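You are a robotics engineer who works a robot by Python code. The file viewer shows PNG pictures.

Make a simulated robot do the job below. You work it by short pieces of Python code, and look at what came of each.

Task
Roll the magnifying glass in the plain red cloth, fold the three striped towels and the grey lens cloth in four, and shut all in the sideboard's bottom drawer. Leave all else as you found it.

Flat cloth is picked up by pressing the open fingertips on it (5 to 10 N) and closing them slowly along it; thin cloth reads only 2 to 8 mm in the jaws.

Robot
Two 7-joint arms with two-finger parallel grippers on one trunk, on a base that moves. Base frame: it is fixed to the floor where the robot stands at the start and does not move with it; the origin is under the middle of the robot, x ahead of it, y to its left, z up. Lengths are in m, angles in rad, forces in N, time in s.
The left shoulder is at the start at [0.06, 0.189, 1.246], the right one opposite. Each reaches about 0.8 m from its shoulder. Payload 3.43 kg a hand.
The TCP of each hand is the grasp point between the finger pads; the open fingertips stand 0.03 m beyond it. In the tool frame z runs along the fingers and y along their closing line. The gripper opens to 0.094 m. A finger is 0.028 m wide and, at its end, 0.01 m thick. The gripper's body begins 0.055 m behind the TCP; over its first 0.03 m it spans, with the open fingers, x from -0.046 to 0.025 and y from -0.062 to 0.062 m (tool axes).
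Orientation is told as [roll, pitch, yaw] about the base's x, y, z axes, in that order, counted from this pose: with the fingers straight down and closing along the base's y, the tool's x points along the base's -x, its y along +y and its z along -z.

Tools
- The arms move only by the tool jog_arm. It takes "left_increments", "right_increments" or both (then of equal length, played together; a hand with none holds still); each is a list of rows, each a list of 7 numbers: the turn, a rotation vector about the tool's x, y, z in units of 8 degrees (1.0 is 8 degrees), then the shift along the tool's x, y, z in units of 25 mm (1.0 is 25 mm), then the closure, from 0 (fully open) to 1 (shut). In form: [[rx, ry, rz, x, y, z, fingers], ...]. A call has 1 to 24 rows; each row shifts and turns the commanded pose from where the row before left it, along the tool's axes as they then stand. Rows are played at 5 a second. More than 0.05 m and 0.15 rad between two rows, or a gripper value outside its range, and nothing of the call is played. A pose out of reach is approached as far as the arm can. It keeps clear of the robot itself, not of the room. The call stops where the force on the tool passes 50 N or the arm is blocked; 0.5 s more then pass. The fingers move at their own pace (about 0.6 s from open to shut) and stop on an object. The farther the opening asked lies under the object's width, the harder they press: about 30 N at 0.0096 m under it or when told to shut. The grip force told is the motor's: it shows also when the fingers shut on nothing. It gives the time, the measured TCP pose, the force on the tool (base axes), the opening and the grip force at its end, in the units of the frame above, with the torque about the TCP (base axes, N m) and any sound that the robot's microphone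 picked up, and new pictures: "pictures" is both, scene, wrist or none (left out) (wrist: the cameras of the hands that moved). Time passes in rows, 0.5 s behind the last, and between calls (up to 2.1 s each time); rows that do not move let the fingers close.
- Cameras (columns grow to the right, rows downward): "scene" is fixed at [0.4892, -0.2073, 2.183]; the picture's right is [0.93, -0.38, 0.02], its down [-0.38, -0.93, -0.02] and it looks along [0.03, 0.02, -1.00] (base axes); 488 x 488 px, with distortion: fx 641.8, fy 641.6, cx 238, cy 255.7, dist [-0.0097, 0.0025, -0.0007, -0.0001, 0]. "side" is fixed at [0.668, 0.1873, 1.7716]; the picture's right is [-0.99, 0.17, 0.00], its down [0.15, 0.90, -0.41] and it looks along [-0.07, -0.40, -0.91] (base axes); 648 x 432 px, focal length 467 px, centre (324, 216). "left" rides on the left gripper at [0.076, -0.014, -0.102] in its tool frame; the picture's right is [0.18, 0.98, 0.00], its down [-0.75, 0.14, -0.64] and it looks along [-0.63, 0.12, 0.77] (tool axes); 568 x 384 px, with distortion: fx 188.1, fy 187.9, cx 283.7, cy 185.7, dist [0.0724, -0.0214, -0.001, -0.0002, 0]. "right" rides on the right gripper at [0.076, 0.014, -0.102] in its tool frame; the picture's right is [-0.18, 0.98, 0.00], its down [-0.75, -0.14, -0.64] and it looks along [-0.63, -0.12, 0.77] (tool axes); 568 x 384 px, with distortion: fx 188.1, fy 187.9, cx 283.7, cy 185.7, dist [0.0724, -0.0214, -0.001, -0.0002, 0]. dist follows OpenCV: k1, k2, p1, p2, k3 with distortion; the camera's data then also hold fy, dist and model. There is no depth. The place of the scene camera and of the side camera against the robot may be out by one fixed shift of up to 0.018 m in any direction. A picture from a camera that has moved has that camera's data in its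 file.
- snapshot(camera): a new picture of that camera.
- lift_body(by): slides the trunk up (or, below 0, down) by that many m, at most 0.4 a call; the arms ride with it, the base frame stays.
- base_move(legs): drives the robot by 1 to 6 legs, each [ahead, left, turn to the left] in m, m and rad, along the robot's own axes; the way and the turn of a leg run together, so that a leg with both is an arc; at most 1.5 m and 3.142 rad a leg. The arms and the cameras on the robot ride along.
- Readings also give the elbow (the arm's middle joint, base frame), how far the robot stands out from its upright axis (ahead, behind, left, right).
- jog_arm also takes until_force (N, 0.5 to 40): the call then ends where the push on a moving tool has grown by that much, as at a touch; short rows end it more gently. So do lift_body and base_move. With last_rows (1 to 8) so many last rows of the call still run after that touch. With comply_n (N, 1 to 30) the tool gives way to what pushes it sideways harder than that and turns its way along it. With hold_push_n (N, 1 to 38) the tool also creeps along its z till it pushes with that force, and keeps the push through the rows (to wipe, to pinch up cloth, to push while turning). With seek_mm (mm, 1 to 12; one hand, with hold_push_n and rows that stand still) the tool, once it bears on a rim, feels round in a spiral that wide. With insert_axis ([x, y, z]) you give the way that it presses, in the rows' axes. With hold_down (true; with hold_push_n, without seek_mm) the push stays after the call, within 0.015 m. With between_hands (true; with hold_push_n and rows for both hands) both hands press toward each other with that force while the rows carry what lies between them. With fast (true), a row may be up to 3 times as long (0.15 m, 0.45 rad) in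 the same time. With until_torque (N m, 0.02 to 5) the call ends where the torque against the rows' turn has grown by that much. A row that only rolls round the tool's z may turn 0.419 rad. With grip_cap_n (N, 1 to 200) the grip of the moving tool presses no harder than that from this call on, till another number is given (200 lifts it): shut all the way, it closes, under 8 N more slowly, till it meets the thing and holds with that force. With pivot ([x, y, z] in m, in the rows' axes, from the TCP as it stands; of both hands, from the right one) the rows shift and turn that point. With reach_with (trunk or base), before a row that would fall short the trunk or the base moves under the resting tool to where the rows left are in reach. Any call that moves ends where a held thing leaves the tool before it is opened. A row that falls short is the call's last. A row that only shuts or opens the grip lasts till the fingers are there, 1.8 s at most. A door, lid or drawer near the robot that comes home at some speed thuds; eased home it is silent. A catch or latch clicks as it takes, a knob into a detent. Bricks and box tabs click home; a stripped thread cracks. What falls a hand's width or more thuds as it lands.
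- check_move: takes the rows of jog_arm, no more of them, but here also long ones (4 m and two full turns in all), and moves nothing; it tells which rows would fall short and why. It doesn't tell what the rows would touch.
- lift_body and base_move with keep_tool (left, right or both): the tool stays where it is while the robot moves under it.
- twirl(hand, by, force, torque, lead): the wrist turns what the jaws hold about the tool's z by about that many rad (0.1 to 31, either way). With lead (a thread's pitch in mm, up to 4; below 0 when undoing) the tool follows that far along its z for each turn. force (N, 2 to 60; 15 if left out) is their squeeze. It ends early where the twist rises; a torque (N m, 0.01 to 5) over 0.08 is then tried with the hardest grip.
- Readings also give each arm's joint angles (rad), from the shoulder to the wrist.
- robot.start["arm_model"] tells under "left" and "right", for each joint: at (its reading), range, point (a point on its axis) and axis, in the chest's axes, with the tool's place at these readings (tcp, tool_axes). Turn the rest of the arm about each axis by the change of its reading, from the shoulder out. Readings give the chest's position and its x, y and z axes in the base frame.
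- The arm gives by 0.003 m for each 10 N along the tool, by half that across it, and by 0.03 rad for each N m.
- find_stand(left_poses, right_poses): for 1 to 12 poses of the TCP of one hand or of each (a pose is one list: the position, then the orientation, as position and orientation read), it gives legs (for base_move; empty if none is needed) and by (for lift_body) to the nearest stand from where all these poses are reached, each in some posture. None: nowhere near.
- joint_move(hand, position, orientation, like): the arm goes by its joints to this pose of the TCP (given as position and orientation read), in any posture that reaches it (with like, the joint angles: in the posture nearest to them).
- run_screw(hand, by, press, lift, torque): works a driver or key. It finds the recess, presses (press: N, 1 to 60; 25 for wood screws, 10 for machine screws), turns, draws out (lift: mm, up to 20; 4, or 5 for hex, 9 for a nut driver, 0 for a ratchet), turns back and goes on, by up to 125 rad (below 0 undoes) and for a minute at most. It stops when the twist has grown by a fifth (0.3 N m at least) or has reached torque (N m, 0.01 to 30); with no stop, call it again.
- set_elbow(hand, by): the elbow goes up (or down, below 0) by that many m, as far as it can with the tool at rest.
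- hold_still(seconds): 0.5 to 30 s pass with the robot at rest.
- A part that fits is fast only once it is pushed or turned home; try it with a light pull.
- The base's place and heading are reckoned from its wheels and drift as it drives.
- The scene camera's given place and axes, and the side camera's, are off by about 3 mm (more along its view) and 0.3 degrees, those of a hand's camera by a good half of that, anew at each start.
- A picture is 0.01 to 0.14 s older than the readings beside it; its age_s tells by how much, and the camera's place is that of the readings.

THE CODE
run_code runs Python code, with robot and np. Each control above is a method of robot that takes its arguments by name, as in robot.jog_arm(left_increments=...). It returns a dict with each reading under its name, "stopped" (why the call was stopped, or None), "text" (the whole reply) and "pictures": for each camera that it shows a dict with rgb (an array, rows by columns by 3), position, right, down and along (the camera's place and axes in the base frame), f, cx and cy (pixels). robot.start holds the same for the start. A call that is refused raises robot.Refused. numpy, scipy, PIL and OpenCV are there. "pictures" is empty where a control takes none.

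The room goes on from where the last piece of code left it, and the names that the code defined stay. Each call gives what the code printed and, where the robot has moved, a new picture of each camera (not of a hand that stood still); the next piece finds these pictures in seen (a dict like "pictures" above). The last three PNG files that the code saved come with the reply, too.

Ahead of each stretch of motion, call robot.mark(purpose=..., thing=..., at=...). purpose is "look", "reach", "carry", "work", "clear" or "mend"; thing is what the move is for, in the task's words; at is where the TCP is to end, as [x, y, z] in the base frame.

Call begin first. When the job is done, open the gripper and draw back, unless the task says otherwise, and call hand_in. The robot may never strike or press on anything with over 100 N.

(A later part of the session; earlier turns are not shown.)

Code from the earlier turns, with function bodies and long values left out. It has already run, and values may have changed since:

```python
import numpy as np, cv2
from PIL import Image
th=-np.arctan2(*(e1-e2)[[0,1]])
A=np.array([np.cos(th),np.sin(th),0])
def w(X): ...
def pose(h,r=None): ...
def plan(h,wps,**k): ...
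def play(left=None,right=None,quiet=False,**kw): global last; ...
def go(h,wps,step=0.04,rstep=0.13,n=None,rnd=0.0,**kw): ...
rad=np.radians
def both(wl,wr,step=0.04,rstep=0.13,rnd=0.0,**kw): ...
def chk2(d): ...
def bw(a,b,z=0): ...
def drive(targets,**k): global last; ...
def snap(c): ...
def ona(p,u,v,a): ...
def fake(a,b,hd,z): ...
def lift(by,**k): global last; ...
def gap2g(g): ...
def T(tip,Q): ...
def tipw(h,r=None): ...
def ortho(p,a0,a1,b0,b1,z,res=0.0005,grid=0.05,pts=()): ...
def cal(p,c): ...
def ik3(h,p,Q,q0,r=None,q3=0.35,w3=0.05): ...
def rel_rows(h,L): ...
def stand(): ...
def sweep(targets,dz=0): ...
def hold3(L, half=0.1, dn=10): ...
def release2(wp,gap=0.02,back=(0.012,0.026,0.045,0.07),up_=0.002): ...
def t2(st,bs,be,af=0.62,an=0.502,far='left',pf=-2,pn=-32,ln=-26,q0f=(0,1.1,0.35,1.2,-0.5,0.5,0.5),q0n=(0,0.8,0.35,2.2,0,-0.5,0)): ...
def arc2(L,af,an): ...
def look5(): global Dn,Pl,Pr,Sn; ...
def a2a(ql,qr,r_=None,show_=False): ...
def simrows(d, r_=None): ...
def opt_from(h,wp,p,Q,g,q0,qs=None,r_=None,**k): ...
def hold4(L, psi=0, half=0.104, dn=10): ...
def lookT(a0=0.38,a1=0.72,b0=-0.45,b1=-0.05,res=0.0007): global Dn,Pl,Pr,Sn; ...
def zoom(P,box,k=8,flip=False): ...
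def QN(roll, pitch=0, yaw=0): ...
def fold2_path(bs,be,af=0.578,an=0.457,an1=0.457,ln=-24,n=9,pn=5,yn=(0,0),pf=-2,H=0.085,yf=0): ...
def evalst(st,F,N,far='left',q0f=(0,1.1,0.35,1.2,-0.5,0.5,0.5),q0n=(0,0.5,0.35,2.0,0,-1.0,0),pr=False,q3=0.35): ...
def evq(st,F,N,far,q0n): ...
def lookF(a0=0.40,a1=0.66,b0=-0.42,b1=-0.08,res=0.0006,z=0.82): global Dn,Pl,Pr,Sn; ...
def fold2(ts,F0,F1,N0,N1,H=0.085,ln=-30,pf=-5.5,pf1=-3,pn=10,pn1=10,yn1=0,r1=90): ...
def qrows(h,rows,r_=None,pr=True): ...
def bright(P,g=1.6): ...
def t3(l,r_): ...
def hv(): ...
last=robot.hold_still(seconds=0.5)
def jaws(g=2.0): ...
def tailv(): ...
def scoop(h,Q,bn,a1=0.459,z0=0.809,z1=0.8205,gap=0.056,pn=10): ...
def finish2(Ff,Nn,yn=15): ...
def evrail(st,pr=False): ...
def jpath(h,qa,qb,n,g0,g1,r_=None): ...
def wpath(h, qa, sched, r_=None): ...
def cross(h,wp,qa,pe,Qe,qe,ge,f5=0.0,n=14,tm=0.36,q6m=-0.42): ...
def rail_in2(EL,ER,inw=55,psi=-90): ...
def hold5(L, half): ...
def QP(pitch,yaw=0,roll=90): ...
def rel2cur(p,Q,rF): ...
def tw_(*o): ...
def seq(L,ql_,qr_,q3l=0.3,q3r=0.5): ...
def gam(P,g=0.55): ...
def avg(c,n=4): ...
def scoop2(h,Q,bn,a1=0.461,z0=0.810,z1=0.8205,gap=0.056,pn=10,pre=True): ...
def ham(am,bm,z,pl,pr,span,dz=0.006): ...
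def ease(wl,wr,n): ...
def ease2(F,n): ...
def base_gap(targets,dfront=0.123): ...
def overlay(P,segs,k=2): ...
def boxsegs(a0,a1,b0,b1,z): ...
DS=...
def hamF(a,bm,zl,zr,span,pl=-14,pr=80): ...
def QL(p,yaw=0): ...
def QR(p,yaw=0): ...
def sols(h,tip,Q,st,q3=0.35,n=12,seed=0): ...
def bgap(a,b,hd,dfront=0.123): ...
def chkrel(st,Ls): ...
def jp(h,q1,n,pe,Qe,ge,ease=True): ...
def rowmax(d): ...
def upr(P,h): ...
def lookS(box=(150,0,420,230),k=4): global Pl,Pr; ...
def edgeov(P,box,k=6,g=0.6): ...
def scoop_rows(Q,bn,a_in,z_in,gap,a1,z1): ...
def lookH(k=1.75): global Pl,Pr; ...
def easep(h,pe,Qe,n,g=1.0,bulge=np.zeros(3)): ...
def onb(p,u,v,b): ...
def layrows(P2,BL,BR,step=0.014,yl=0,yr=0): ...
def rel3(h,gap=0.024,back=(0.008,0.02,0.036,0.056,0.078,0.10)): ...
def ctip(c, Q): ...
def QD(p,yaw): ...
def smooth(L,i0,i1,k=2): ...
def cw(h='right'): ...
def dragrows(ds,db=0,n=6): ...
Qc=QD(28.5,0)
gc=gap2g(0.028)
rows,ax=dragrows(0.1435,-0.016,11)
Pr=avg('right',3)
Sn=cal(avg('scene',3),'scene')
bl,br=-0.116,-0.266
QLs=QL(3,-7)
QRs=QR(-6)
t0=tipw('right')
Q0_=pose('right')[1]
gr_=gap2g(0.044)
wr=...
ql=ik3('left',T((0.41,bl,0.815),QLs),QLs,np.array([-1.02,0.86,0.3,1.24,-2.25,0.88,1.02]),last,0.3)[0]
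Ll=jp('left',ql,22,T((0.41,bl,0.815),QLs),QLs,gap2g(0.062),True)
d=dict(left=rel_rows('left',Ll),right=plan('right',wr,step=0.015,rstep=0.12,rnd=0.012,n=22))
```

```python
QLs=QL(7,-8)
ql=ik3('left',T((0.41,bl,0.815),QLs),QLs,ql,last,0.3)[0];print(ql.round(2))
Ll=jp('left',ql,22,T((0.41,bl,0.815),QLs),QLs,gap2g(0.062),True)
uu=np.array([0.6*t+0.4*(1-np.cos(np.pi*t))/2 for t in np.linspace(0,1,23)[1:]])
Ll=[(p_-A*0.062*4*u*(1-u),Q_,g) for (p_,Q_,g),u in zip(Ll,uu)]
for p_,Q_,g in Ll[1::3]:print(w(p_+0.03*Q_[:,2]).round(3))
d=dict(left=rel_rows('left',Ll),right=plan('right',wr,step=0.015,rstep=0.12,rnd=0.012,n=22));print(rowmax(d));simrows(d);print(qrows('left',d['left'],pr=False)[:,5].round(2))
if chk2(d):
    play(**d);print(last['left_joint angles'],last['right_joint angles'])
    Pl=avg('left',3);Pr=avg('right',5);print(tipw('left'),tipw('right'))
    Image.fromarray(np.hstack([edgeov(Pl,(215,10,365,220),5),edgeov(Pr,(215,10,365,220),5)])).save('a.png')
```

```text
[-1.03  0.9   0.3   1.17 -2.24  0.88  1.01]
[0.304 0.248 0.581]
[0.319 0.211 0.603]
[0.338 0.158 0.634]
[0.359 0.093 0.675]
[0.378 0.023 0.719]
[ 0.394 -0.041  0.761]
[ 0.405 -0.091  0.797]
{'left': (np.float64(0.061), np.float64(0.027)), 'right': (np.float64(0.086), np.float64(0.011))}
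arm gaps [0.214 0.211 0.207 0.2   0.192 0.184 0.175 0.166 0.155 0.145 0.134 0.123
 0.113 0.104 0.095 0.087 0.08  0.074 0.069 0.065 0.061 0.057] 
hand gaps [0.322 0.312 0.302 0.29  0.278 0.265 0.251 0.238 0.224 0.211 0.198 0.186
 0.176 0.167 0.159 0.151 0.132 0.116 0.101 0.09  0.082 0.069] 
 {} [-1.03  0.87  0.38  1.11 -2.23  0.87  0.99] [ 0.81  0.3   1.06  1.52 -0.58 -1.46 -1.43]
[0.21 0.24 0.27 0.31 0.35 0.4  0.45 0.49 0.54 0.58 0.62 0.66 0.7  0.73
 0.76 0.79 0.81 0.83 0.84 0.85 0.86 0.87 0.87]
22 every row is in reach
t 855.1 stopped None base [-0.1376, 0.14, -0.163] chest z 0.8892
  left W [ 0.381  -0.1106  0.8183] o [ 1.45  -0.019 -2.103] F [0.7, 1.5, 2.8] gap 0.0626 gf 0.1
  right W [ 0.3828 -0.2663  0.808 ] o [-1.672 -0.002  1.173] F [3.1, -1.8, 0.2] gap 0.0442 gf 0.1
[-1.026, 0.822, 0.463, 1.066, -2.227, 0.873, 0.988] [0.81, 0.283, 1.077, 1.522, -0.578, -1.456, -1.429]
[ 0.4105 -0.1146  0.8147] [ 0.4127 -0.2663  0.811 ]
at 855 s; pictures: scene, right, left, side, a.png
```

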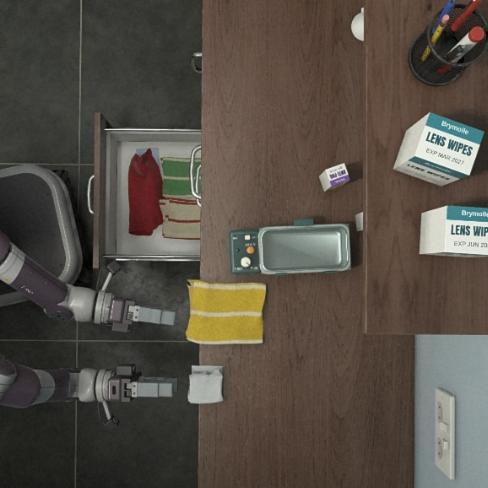

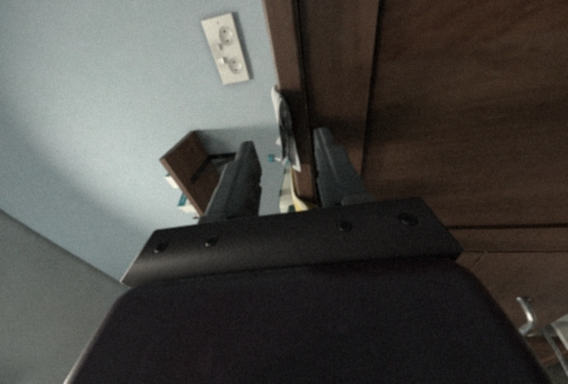

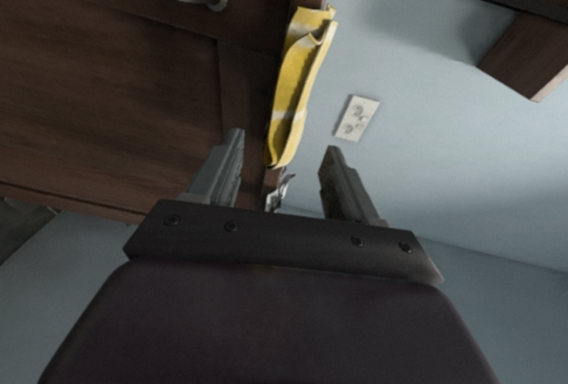

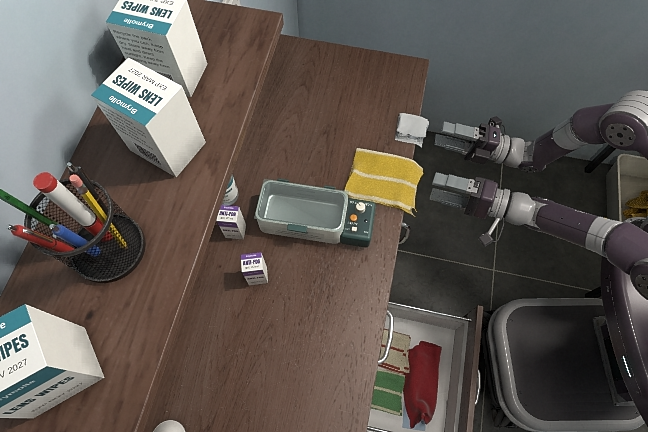

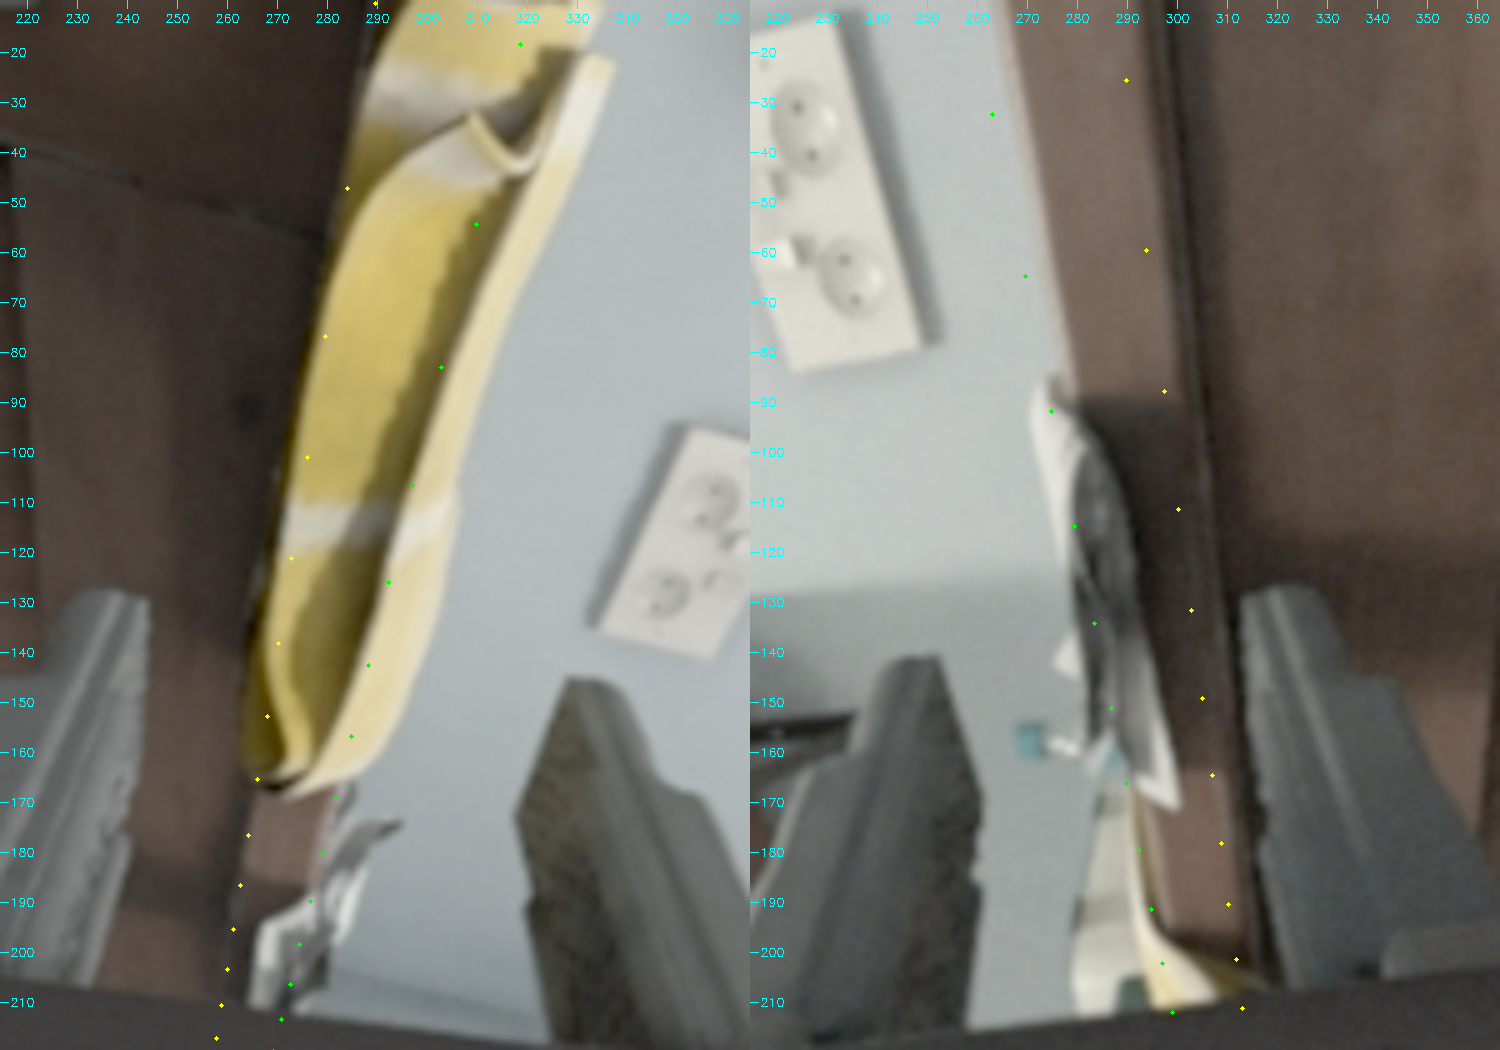

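```python
Sn=cal(avg('scene',4),'scene');Dn=cal(avg('side',3),'side')
Image.fromarray(np.hstack([ortho(gam(P,0.8),0.38,0.54,-0.32,-0.02,z,0.0003,pts=[tipw('left'),tipw('right')]) for P,z in((Sn,0.822),(Dn,0.822))])).save('a.png')
for uv in((272,113),(293,114),(266,135)):print(uv,[w(ona(Pl,*uv,a)).round(3) for a in(0.438,0.448)])
for uv in((292,128),(279,125),(300,171),(287,100)):print(uv,[w(ona(Pr,*uv,a)).round(3) for a in(0.444,0.452)])
for uv in((272,45),(279,82),(295,30),(301,85)):print(uv,w(ona(Pr,*uv,0.4623)).round(4))
```

```text
(272, 113) [array([ 0.438, -0.099,  0.798]), array([ 0.448, -0.105,  0.797])]
(293, 114) [array([ 0.438, -0.096,  0.815]), array([ 0.448, -0.101,  0.815])]
(266, 135) [array([ 0.438, -0.121,  0.795]), array([ 0.448, -0.128,  0.794])]
(292, 128) [array([ 0.444, -0.273,  0.805]), array([ 0.452, -0.27 ,  0.806])]
(279, 125) [array([ 0.444, -0.278,  0.816]), array([ 0.452, -0.274,  0.817])]
(300, 171) [array([ 0.444, -0.225,  0.804]), array([ 0.452, -0.219,  0.805])]
(287, 100) [array([ 0.444, -0.297,  0.805]), array([ 0.452, -0.295,  0.806])]
(272, 45) [ 0.4623 -0.3318  0.8121]
(279, 82) [ 0.4623 -0.3069  0.8118]
(295, 30) [ 0.4623 -0.337   0.7936]
(301, 85) [ 0.4623 -0.3015  0.7936]
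at 855 s; pictures: a.png
```

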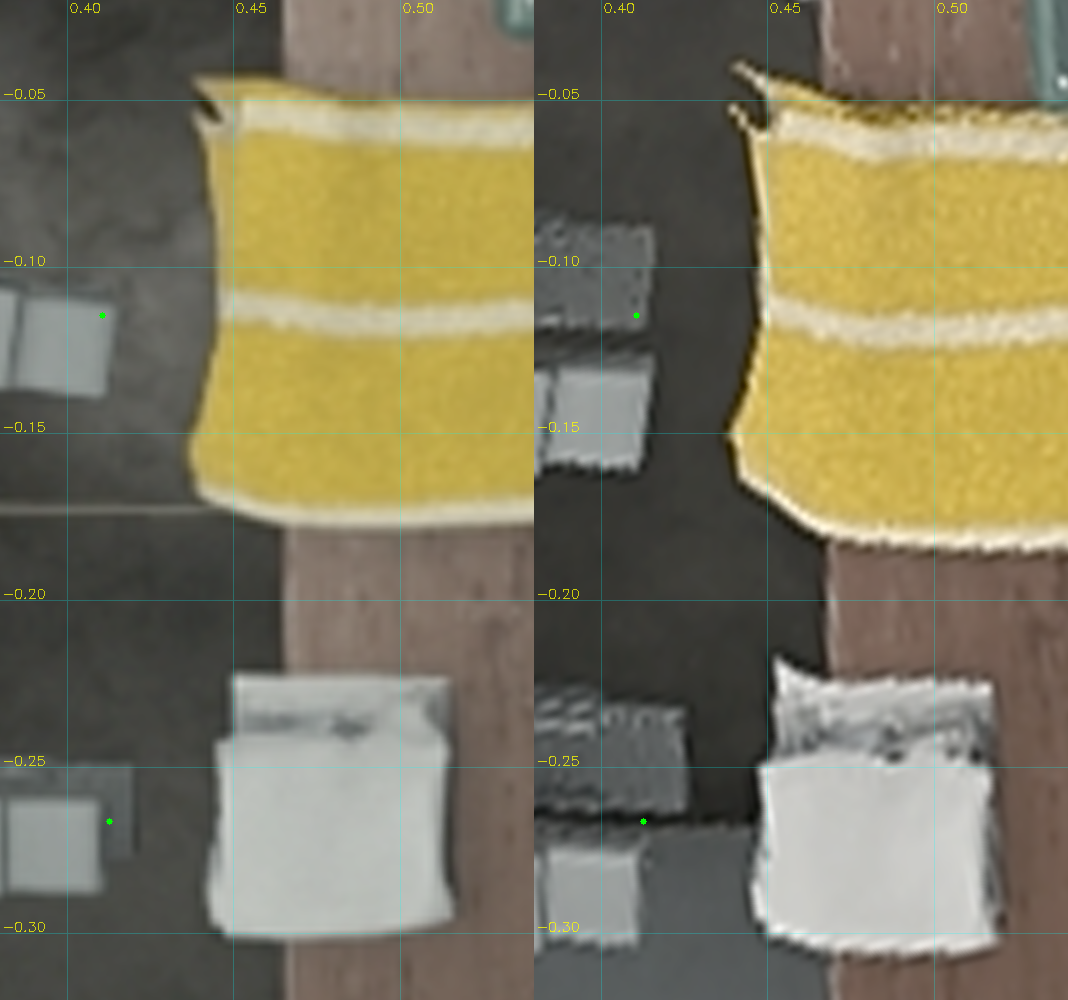

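```python
bl,br=-0.111,-0.267
d=both([(T((0.4635,bl,0.816),QLs),QLs,gap2g(0.062))],[(T((0.457,br,0.812),QRs),QRs,gap2g(0.044))],step=0.014)
play(**d,until_force=6)
if not last['stopped']:
    play(left=rel_rows('left',scoop_rows(QLs,bl,0.4635,0.816,0.062,0.4595,0.822)),right=rel_rows('right',scoop_rows(QRs,br,0.457,0.812,0.044,0.4595,0.8185)))
Pl=avg('left',3);Pr=avg('right',5);print(tipw('left'),tipw('right'))
Image.fromarray(np.hstack([zoom(gam(P,0.6),(215,10,365,220),5) for P in(Pl,Pr)])).save('a.png')
```

```text
t 857.7 stopped None base [-0.1376, 0.14, -0.163] chest z 0.8892
  left W [ 0.4339 -0.1068  0.8197] o [ 1.448 -0.019 -2.11 ] F [1.0, 1.3, 2.3] gap 0.0626 gf 0.1
  right W [ 0.4271 -0.2672  0.8093] o [-1.672 -0.002  1.173] F [2.9, -1.6, 0.1] gap 0.0442 gf 0.0
t 860.0 stopped None base [-0.1376, 0.14, -0.163] chest z 0.8892
  left W [ 0.4293 -0.1068  0.8261] o [ 1.448 -0.016 -2.112] F [0.8, 1.2, 2.2] gap 0.0065 gf 24.9
  right W [ 0.4296 -0.2666  0.8155] o [-1.679  0.003  1.173] F [3.1, -1.7, 0.0] gap 0.0024 gf 30.4
[ 0.4587 -0.1111  0.8224] [ 0.4594 -0.2666  0.8187]
at 864 s; pictures: scene, right, left, side, a.png
```

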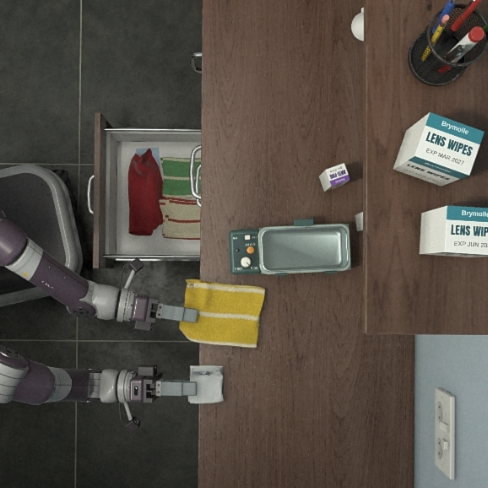

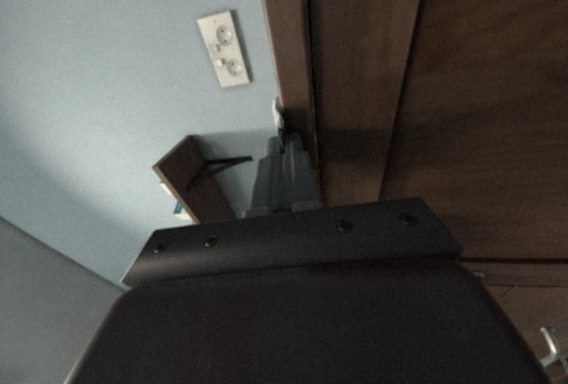

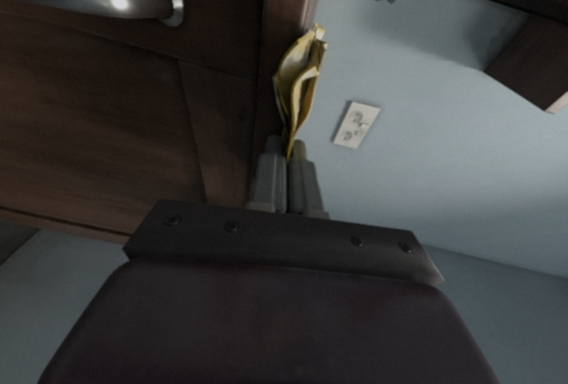

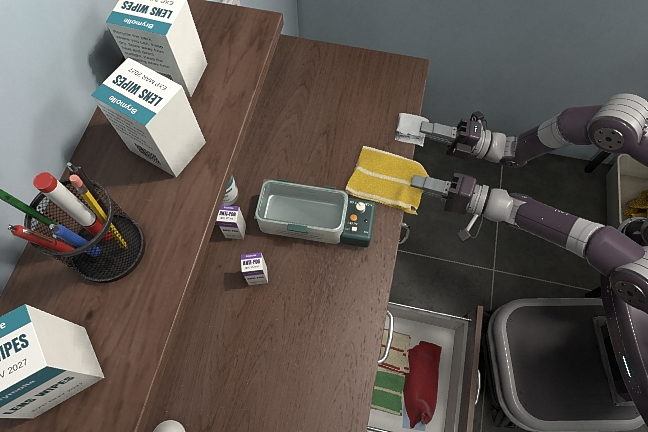

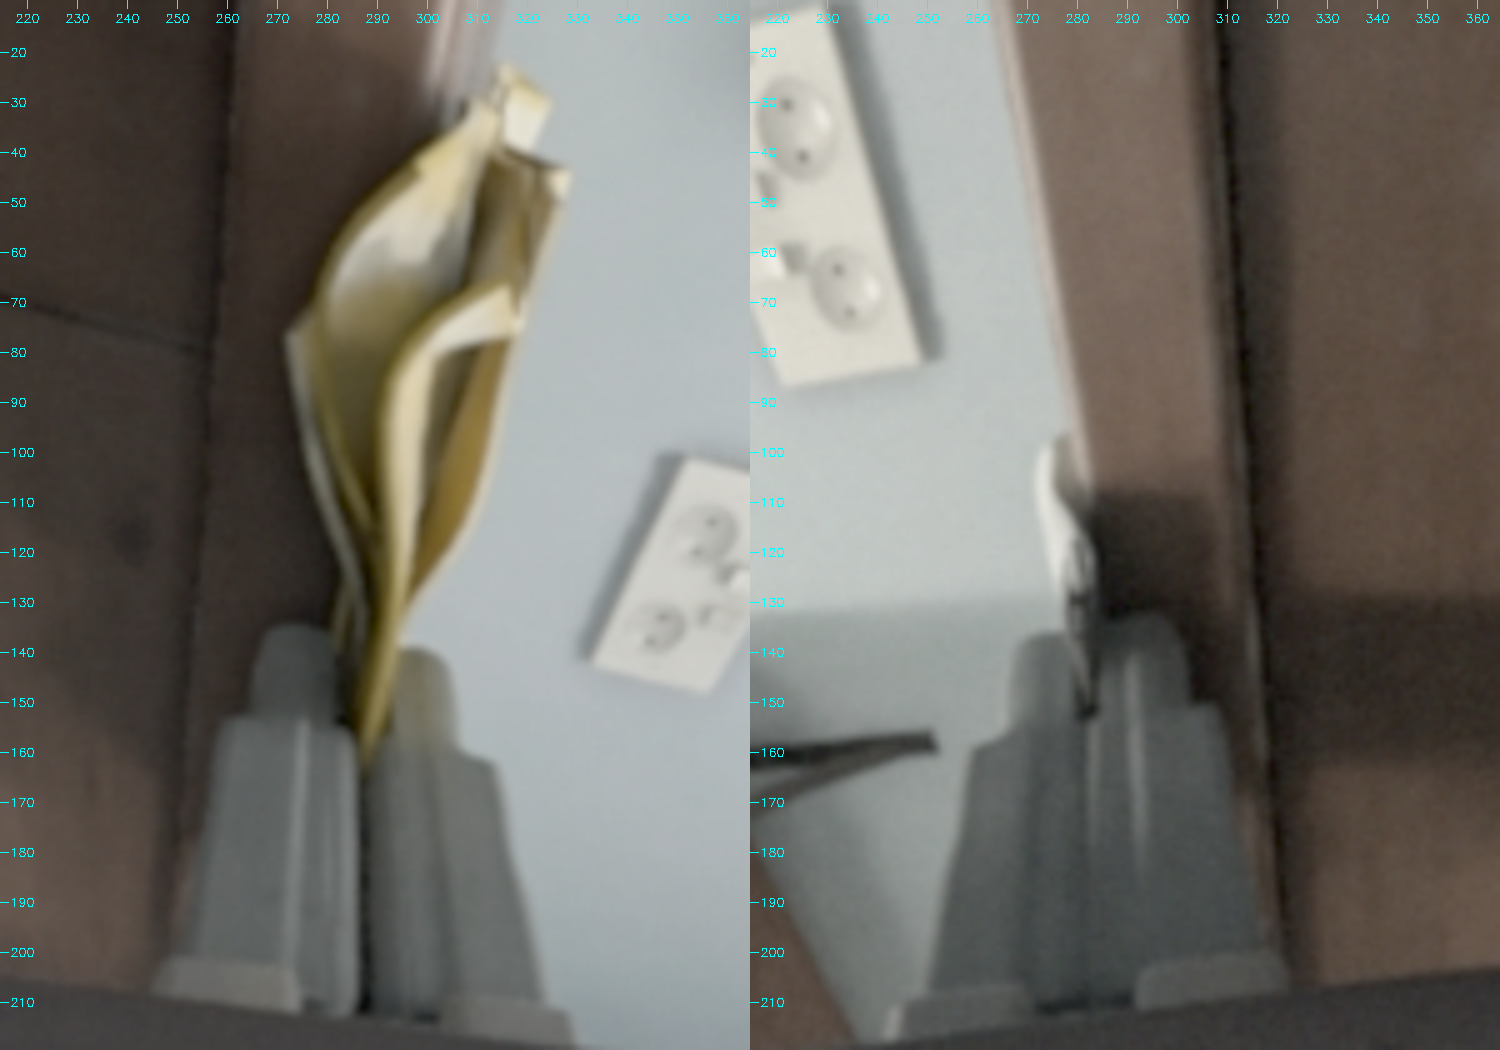

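```python
robot.mark(purpose='carry',thing='folded yellow towel and grey lens cloth',at=[float(x) for x in bw(0.34,0.22,0.15)])
wl=[(T((0.457,bl,0.845),QL(10,-8)),QL(10,-8),1),(T((0.435,bl,0.895),QL(15,-8)),QL(15,-8),1),(T((0.395,bl+0.003,0.925),QL(20,-8)),QL(20,-8),1),(T((0.365,bl+0.013,0.925),QL(20,-8)),QL(20,-8),1)]
wr=[(T((0.458,br,0.84),QR(0)),QR(0),1),(T((0.44,br,0.875),QR(8)),QR(8),1),(T((0.40,br+0.003,0.90),QR(16)),QR(16),1),(T((0.365,br+0.015,0.905),QR(20)),QR(20),1)]
d=dict(left=plan('left',wl,step=0.014,rstep=0.2,rnd=0.02,n=14),right=plan('right',wr,step=0.014,rstep=0.2,rnd=0.02,n=14))
print(rowmax(d));simrows(d)
if chk2(d): play(**d);print(last['left_joint angles'],last['right_joint angles']);lookH()
```

```text
{'left': (np.float64(0.025), np.float64(0.012)), 'right': (np.float64(0.048), np.float64(0.011))}
arm gaps [0.065 0.064 0.064 0.063 0.063 0.062 0.061 0.061 0.06  0.058 0.057 0.056
 0.055 0.055] 
hand gaps [0.075 0.074 0.074 0.073 0.073 0.072 0.071 0.071 0.07  0.068 0.067 0.066
 0.065 0.065] 
 {} [-1.05  0.51  0.27  1.35 -1.74  0.63  0.52] [ 0.83 -0.21  0.7   1.94 -0.97 -0.7  -0.97]
14 every row is in reach
t 869.6 stopped None base [-0.1376, 0.14, -0.163] chest z 0.8904
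  left W [ 0.3369 -0.0946  0.9348] o [ 1.227 -0.043 -2.093] F [0.5, 1.5, 1.7] gap 0.0065 gf 25.2
  right W [ 0.3361 -0.2514  0.9152] o [-1.223  0.004  1.17 ] F [1.6, -1.1, 0.3] gap 0.0024 gf 30.0
[-1.054, 0.492, 0.307, 1.325, -1.733, 0.648, 0.517] [0.831, -0.157, 0.609, 2.014, -0.925, -0.719, -1.016]
[ 0.3649 -0.0985  0.9247] [ 0.3643 -0.2516  0.905 ]
at 872 s; pictures: scene, right, left, side, a.png
```

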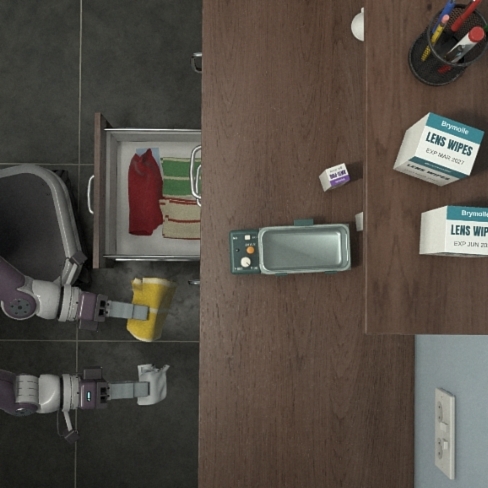

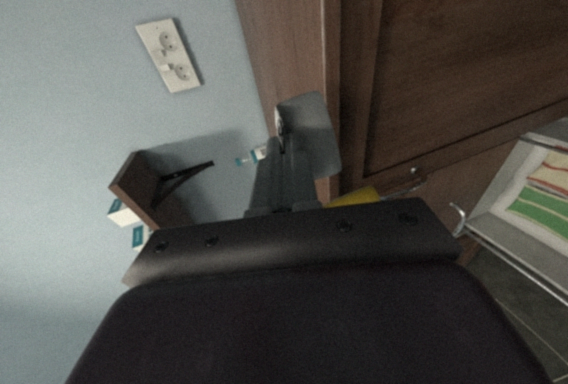

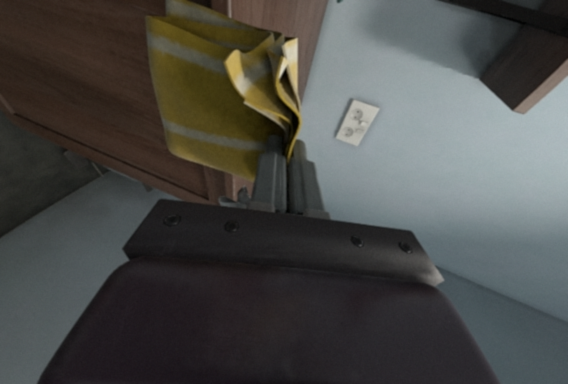

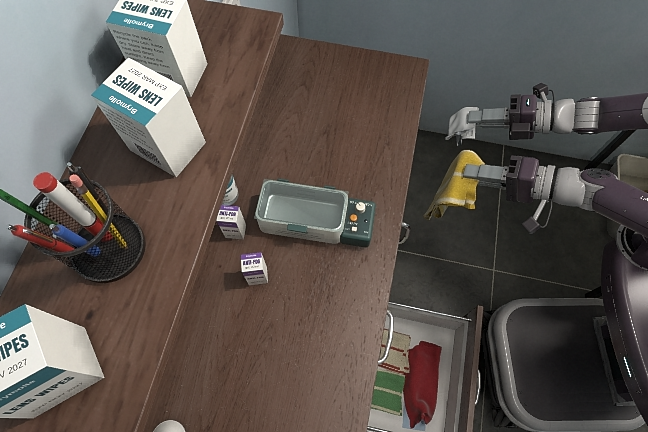

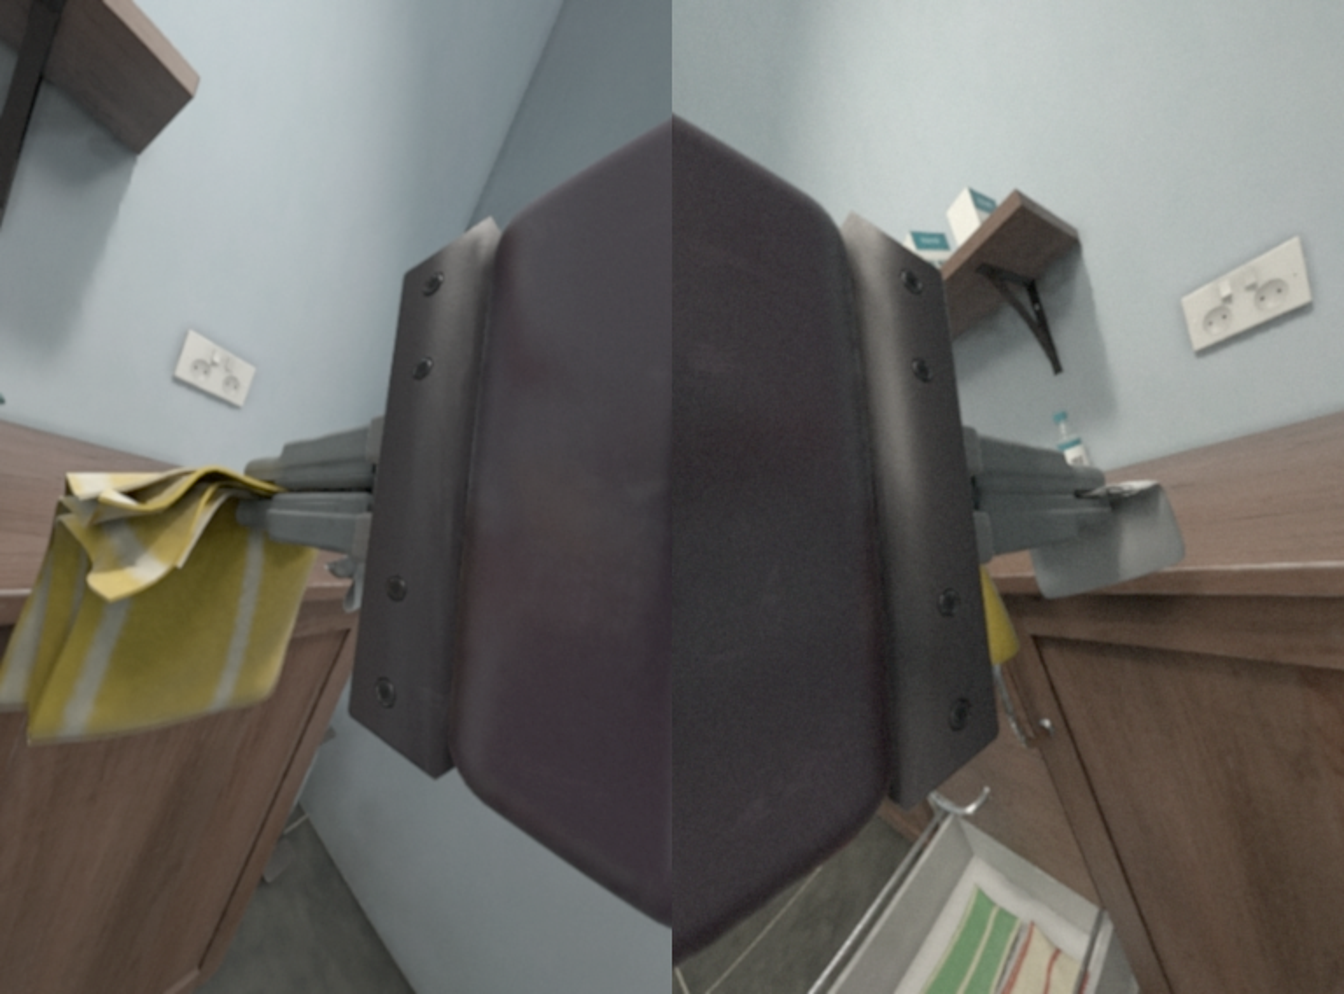

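```python
Sn=avg('scene',4);Dn=avg('side',4);Pl=avg('left',4);Pr=avg('right',6)
Image.fromarray(np.hstack([zoom(gam(Sn,0.8),(115,265,195,415),6),zoom(gam(Dn,0.8),(415,90,505,240),6),zoom(gam(Pl,0.5),(210,160,260,235),12),zoom(gam(Pr,0.5),(260,80,350,192),8)[:900].repeat(1,0) if False else np.zeros((900,4,3),np.uint8)])).save('a.png')
Image.fromarray(np.hstack([zoom(gam(Pl,0.55),(130,0,330,200),4),zoom(gam(Pr,0.5),(255,85,355,185),8)])).save('c.png')
```

```text
at 872 s; pictures: a.png, c.png
```

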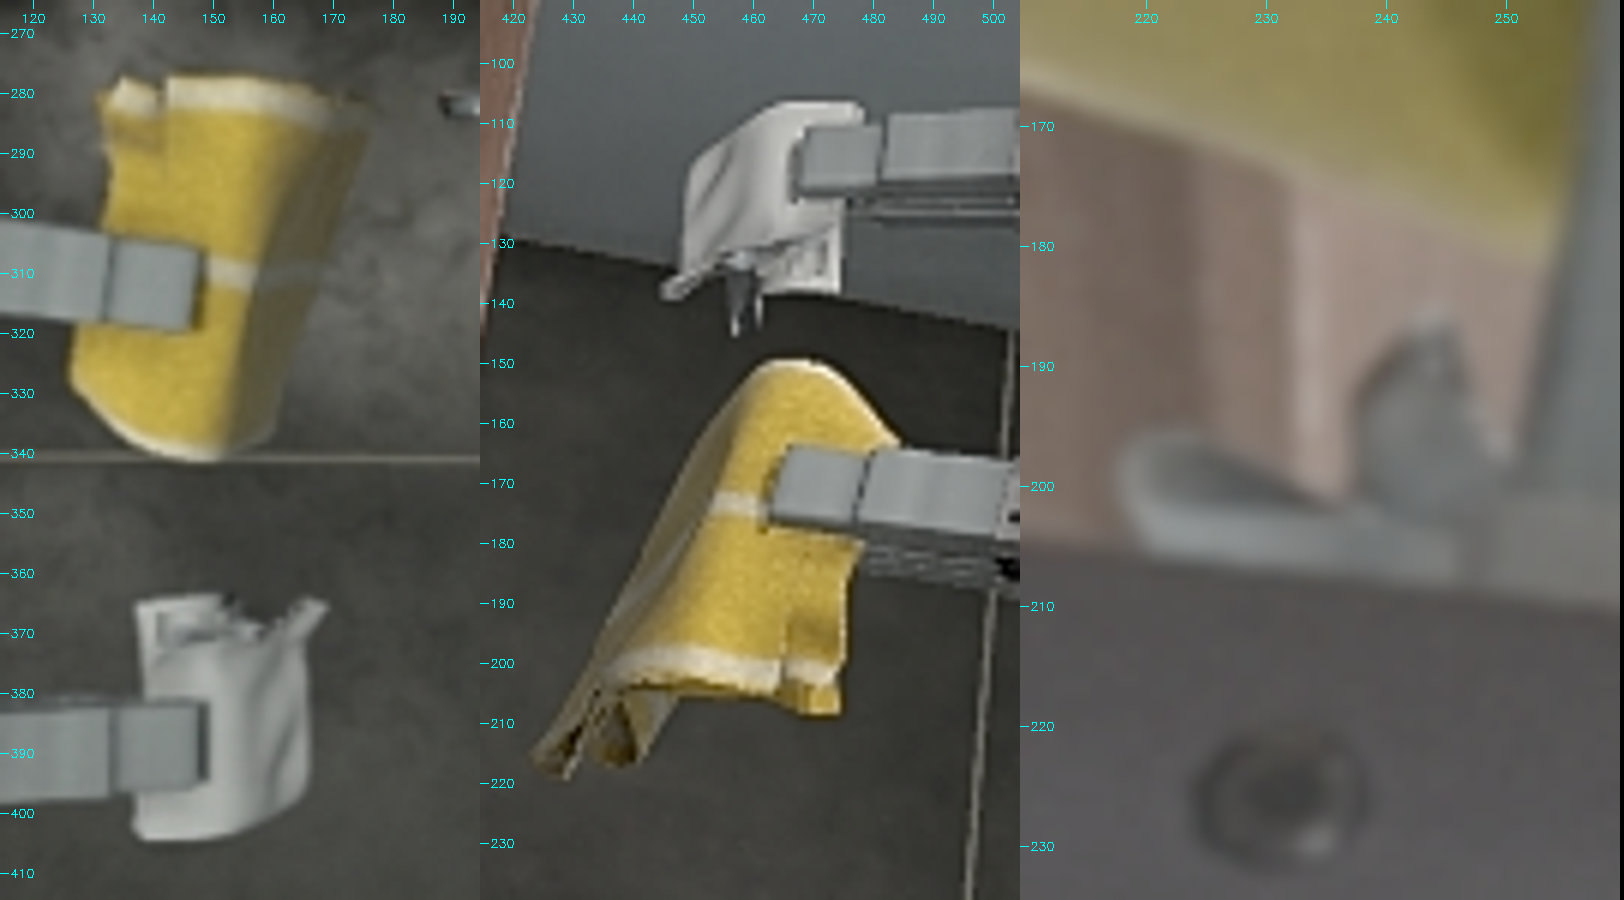

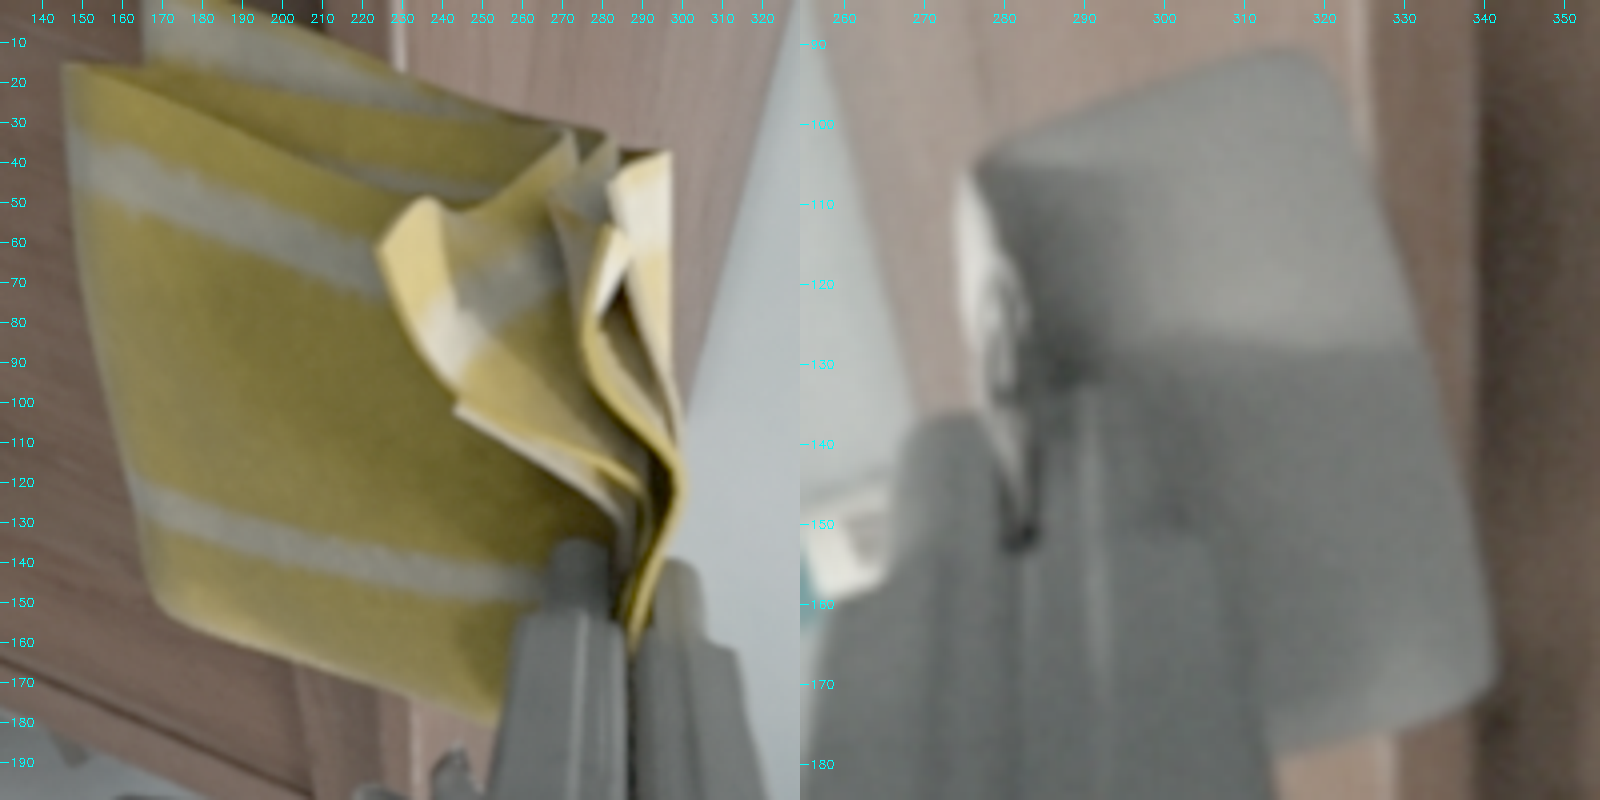

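```python
sD=(-0.219,0.2175,-1.0,0.56);rD=fake(*sD);BL,BR=0.287,0.149
pl,Ql=rel2cur(T((0.345,BL,0.46),QL(32)),QL(32),rD);pr_,Qr=rel2cur(T((0.345,BR,0.42),QR(36)),QR(36),rD)
print(w(pl+0.03*Ql[:,2]),w(pr_+0.03*Qr[:,2]))
d=dict(left=rel_rows('left',easep('left',pl,Ql,20,bulge=-A*0.0)),right=rel_rows('right',easep('right',pr_,Qr,20,bulge=-A*0.0)))
print(rowmax(d));simrows(d)
tg=[(sD[0],sD[1],th+rad(sD[2]))];base_gap(tg);print(stand())
ok=chk2(d)
```

```text
[0.3463 0.2797 0.7901] [0.3803 0.146  0.7499]
{'left': (np.float64(0.031), np.float64(0.028)), 'right': (np.float64(0.027), np.float64(0.03))}
arm gaps [0.053 0.053 0.054 0.054 0.055 0.055 0.054 0.052 0.051 0.05  0.047 0.045
 0.042 0.039 0.037 0.035 0.034 0.032 0.031 0.031] 
hand gaps [0.063 0.063 0.064 0.064 0.065 0.065 0.064 0.062 0.061 0.059 0.056 0.053
 0.05  0.048 0.046 0.044 0.042 0.041 0.04  0.039] 
 {} [-0.36  0.07  0.79  1.72 -2.47  0.52  1.17] [-0.38  0.23  0.71  1.72  0.62 -0.51 -1.91]
([0.017, 0.022, 0.027, 0.033, 0.04], np.float64(0.017), 'table', np.float64(0.03))
(np.float64(-0.18108646195491948), np.float64(0.07577237819053524), np.float64(13.450131471228623), 0.8904)
20 every row is in reach
at 872 s; pictures: scene, side
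```

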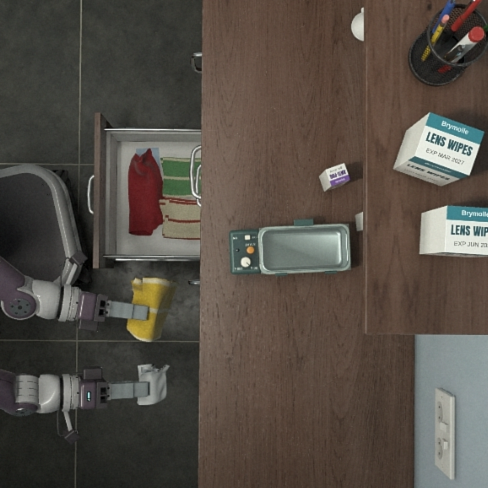

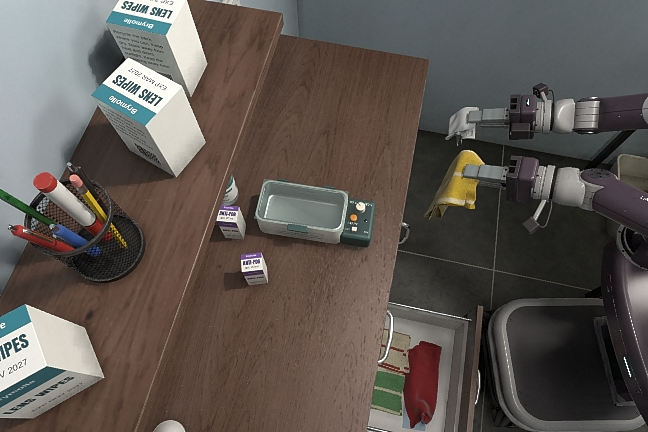

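```python
play(**d);sweep(tg)
if not last['stopped']:
    drive(tg)
    if not last['stopped']: lift(0.56-last['chest position'][2])
print(stand(),tipw('left'),tipw('right'),last['left_joint angles'],last['right_joint angles'])
Pl=avg('left',2);Pr=avg('right',3)
Image.fromarray(np.hstack([overlay(Pl,DS,2)[:,:800],overlay(Pr,DS,2)[:,336:]])).save('a.png')
Image.fromarray(np.hstack([ortho(gam(P,0.7),0.15,0.52,0.02,0.42,0.115,0.0005) for P in(Pl,Pr)])).save('c.png')
```

```text
t 877.0 stopped None base [-0.1376, 0.14, -0.163] chest z 0.8926
  left W [0.3232 0.2731 0.8058] o [ 1.014 -0.002 -1.726] F [-0.1, 1.3, 1.8] gap 0.0065 gf 25.0
  right W [0.3578 0.1395 0.7684] o [-0.946 -0.001  1.424] F [0.7, -0.8, 0.4] gap 0.0024 gf 30.4
{}
[[-0.0224  0.1454 -0.2522]]
t 879.1 stopped None base [-0.1212, 0.2862, -0.424] chest z 0.8925
  left W [0.3189 0.2831 0.8051] o [ 1.014 -0.002 -1.981] F [0.6, 1.4, 1.2] gap 0.0065 gf 24.3
  right W [0.3188 0.1459 0.7684] o [-0.948  0.     1.169] F [0.5, -0.9, 0.4] gap 0.0024 gf 30.0
base W [-0.2226  0.2169] -0.026250921000951555
t 884.0 stopped None base [-0.1212, 0.2861, -0.424] chest z 0.5618
  left W [0.3186 0.2829 0.4736] o [ 1.014 -0.002 -1.981] F [0.4, 1.8, 1.3] gap 0.0065 gf 24.7
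  right W [0.3186 0.1455 0.4366] o [-0.948 -0.002  1.169] F [0.2, -1.3, 0.3] gap 0.0024 gf 30.0
(np.float64(-0.22255770073810666), np.float64(0.2168195559495669), np.float64(-1.5040669816858625), 0.5618) [0.3441 0.2825 0.4577] [0.343  0.1454 0.4191] [-0.358, -0.017, 0.944, 1.623, -2.445, 0.496, 1.14] [-0.379, 0.248, 0.677, 1.752, 0.595, -0.532, -1.881]
at 885 s; pictures: scene, right, left, side, a.png, c.png
```

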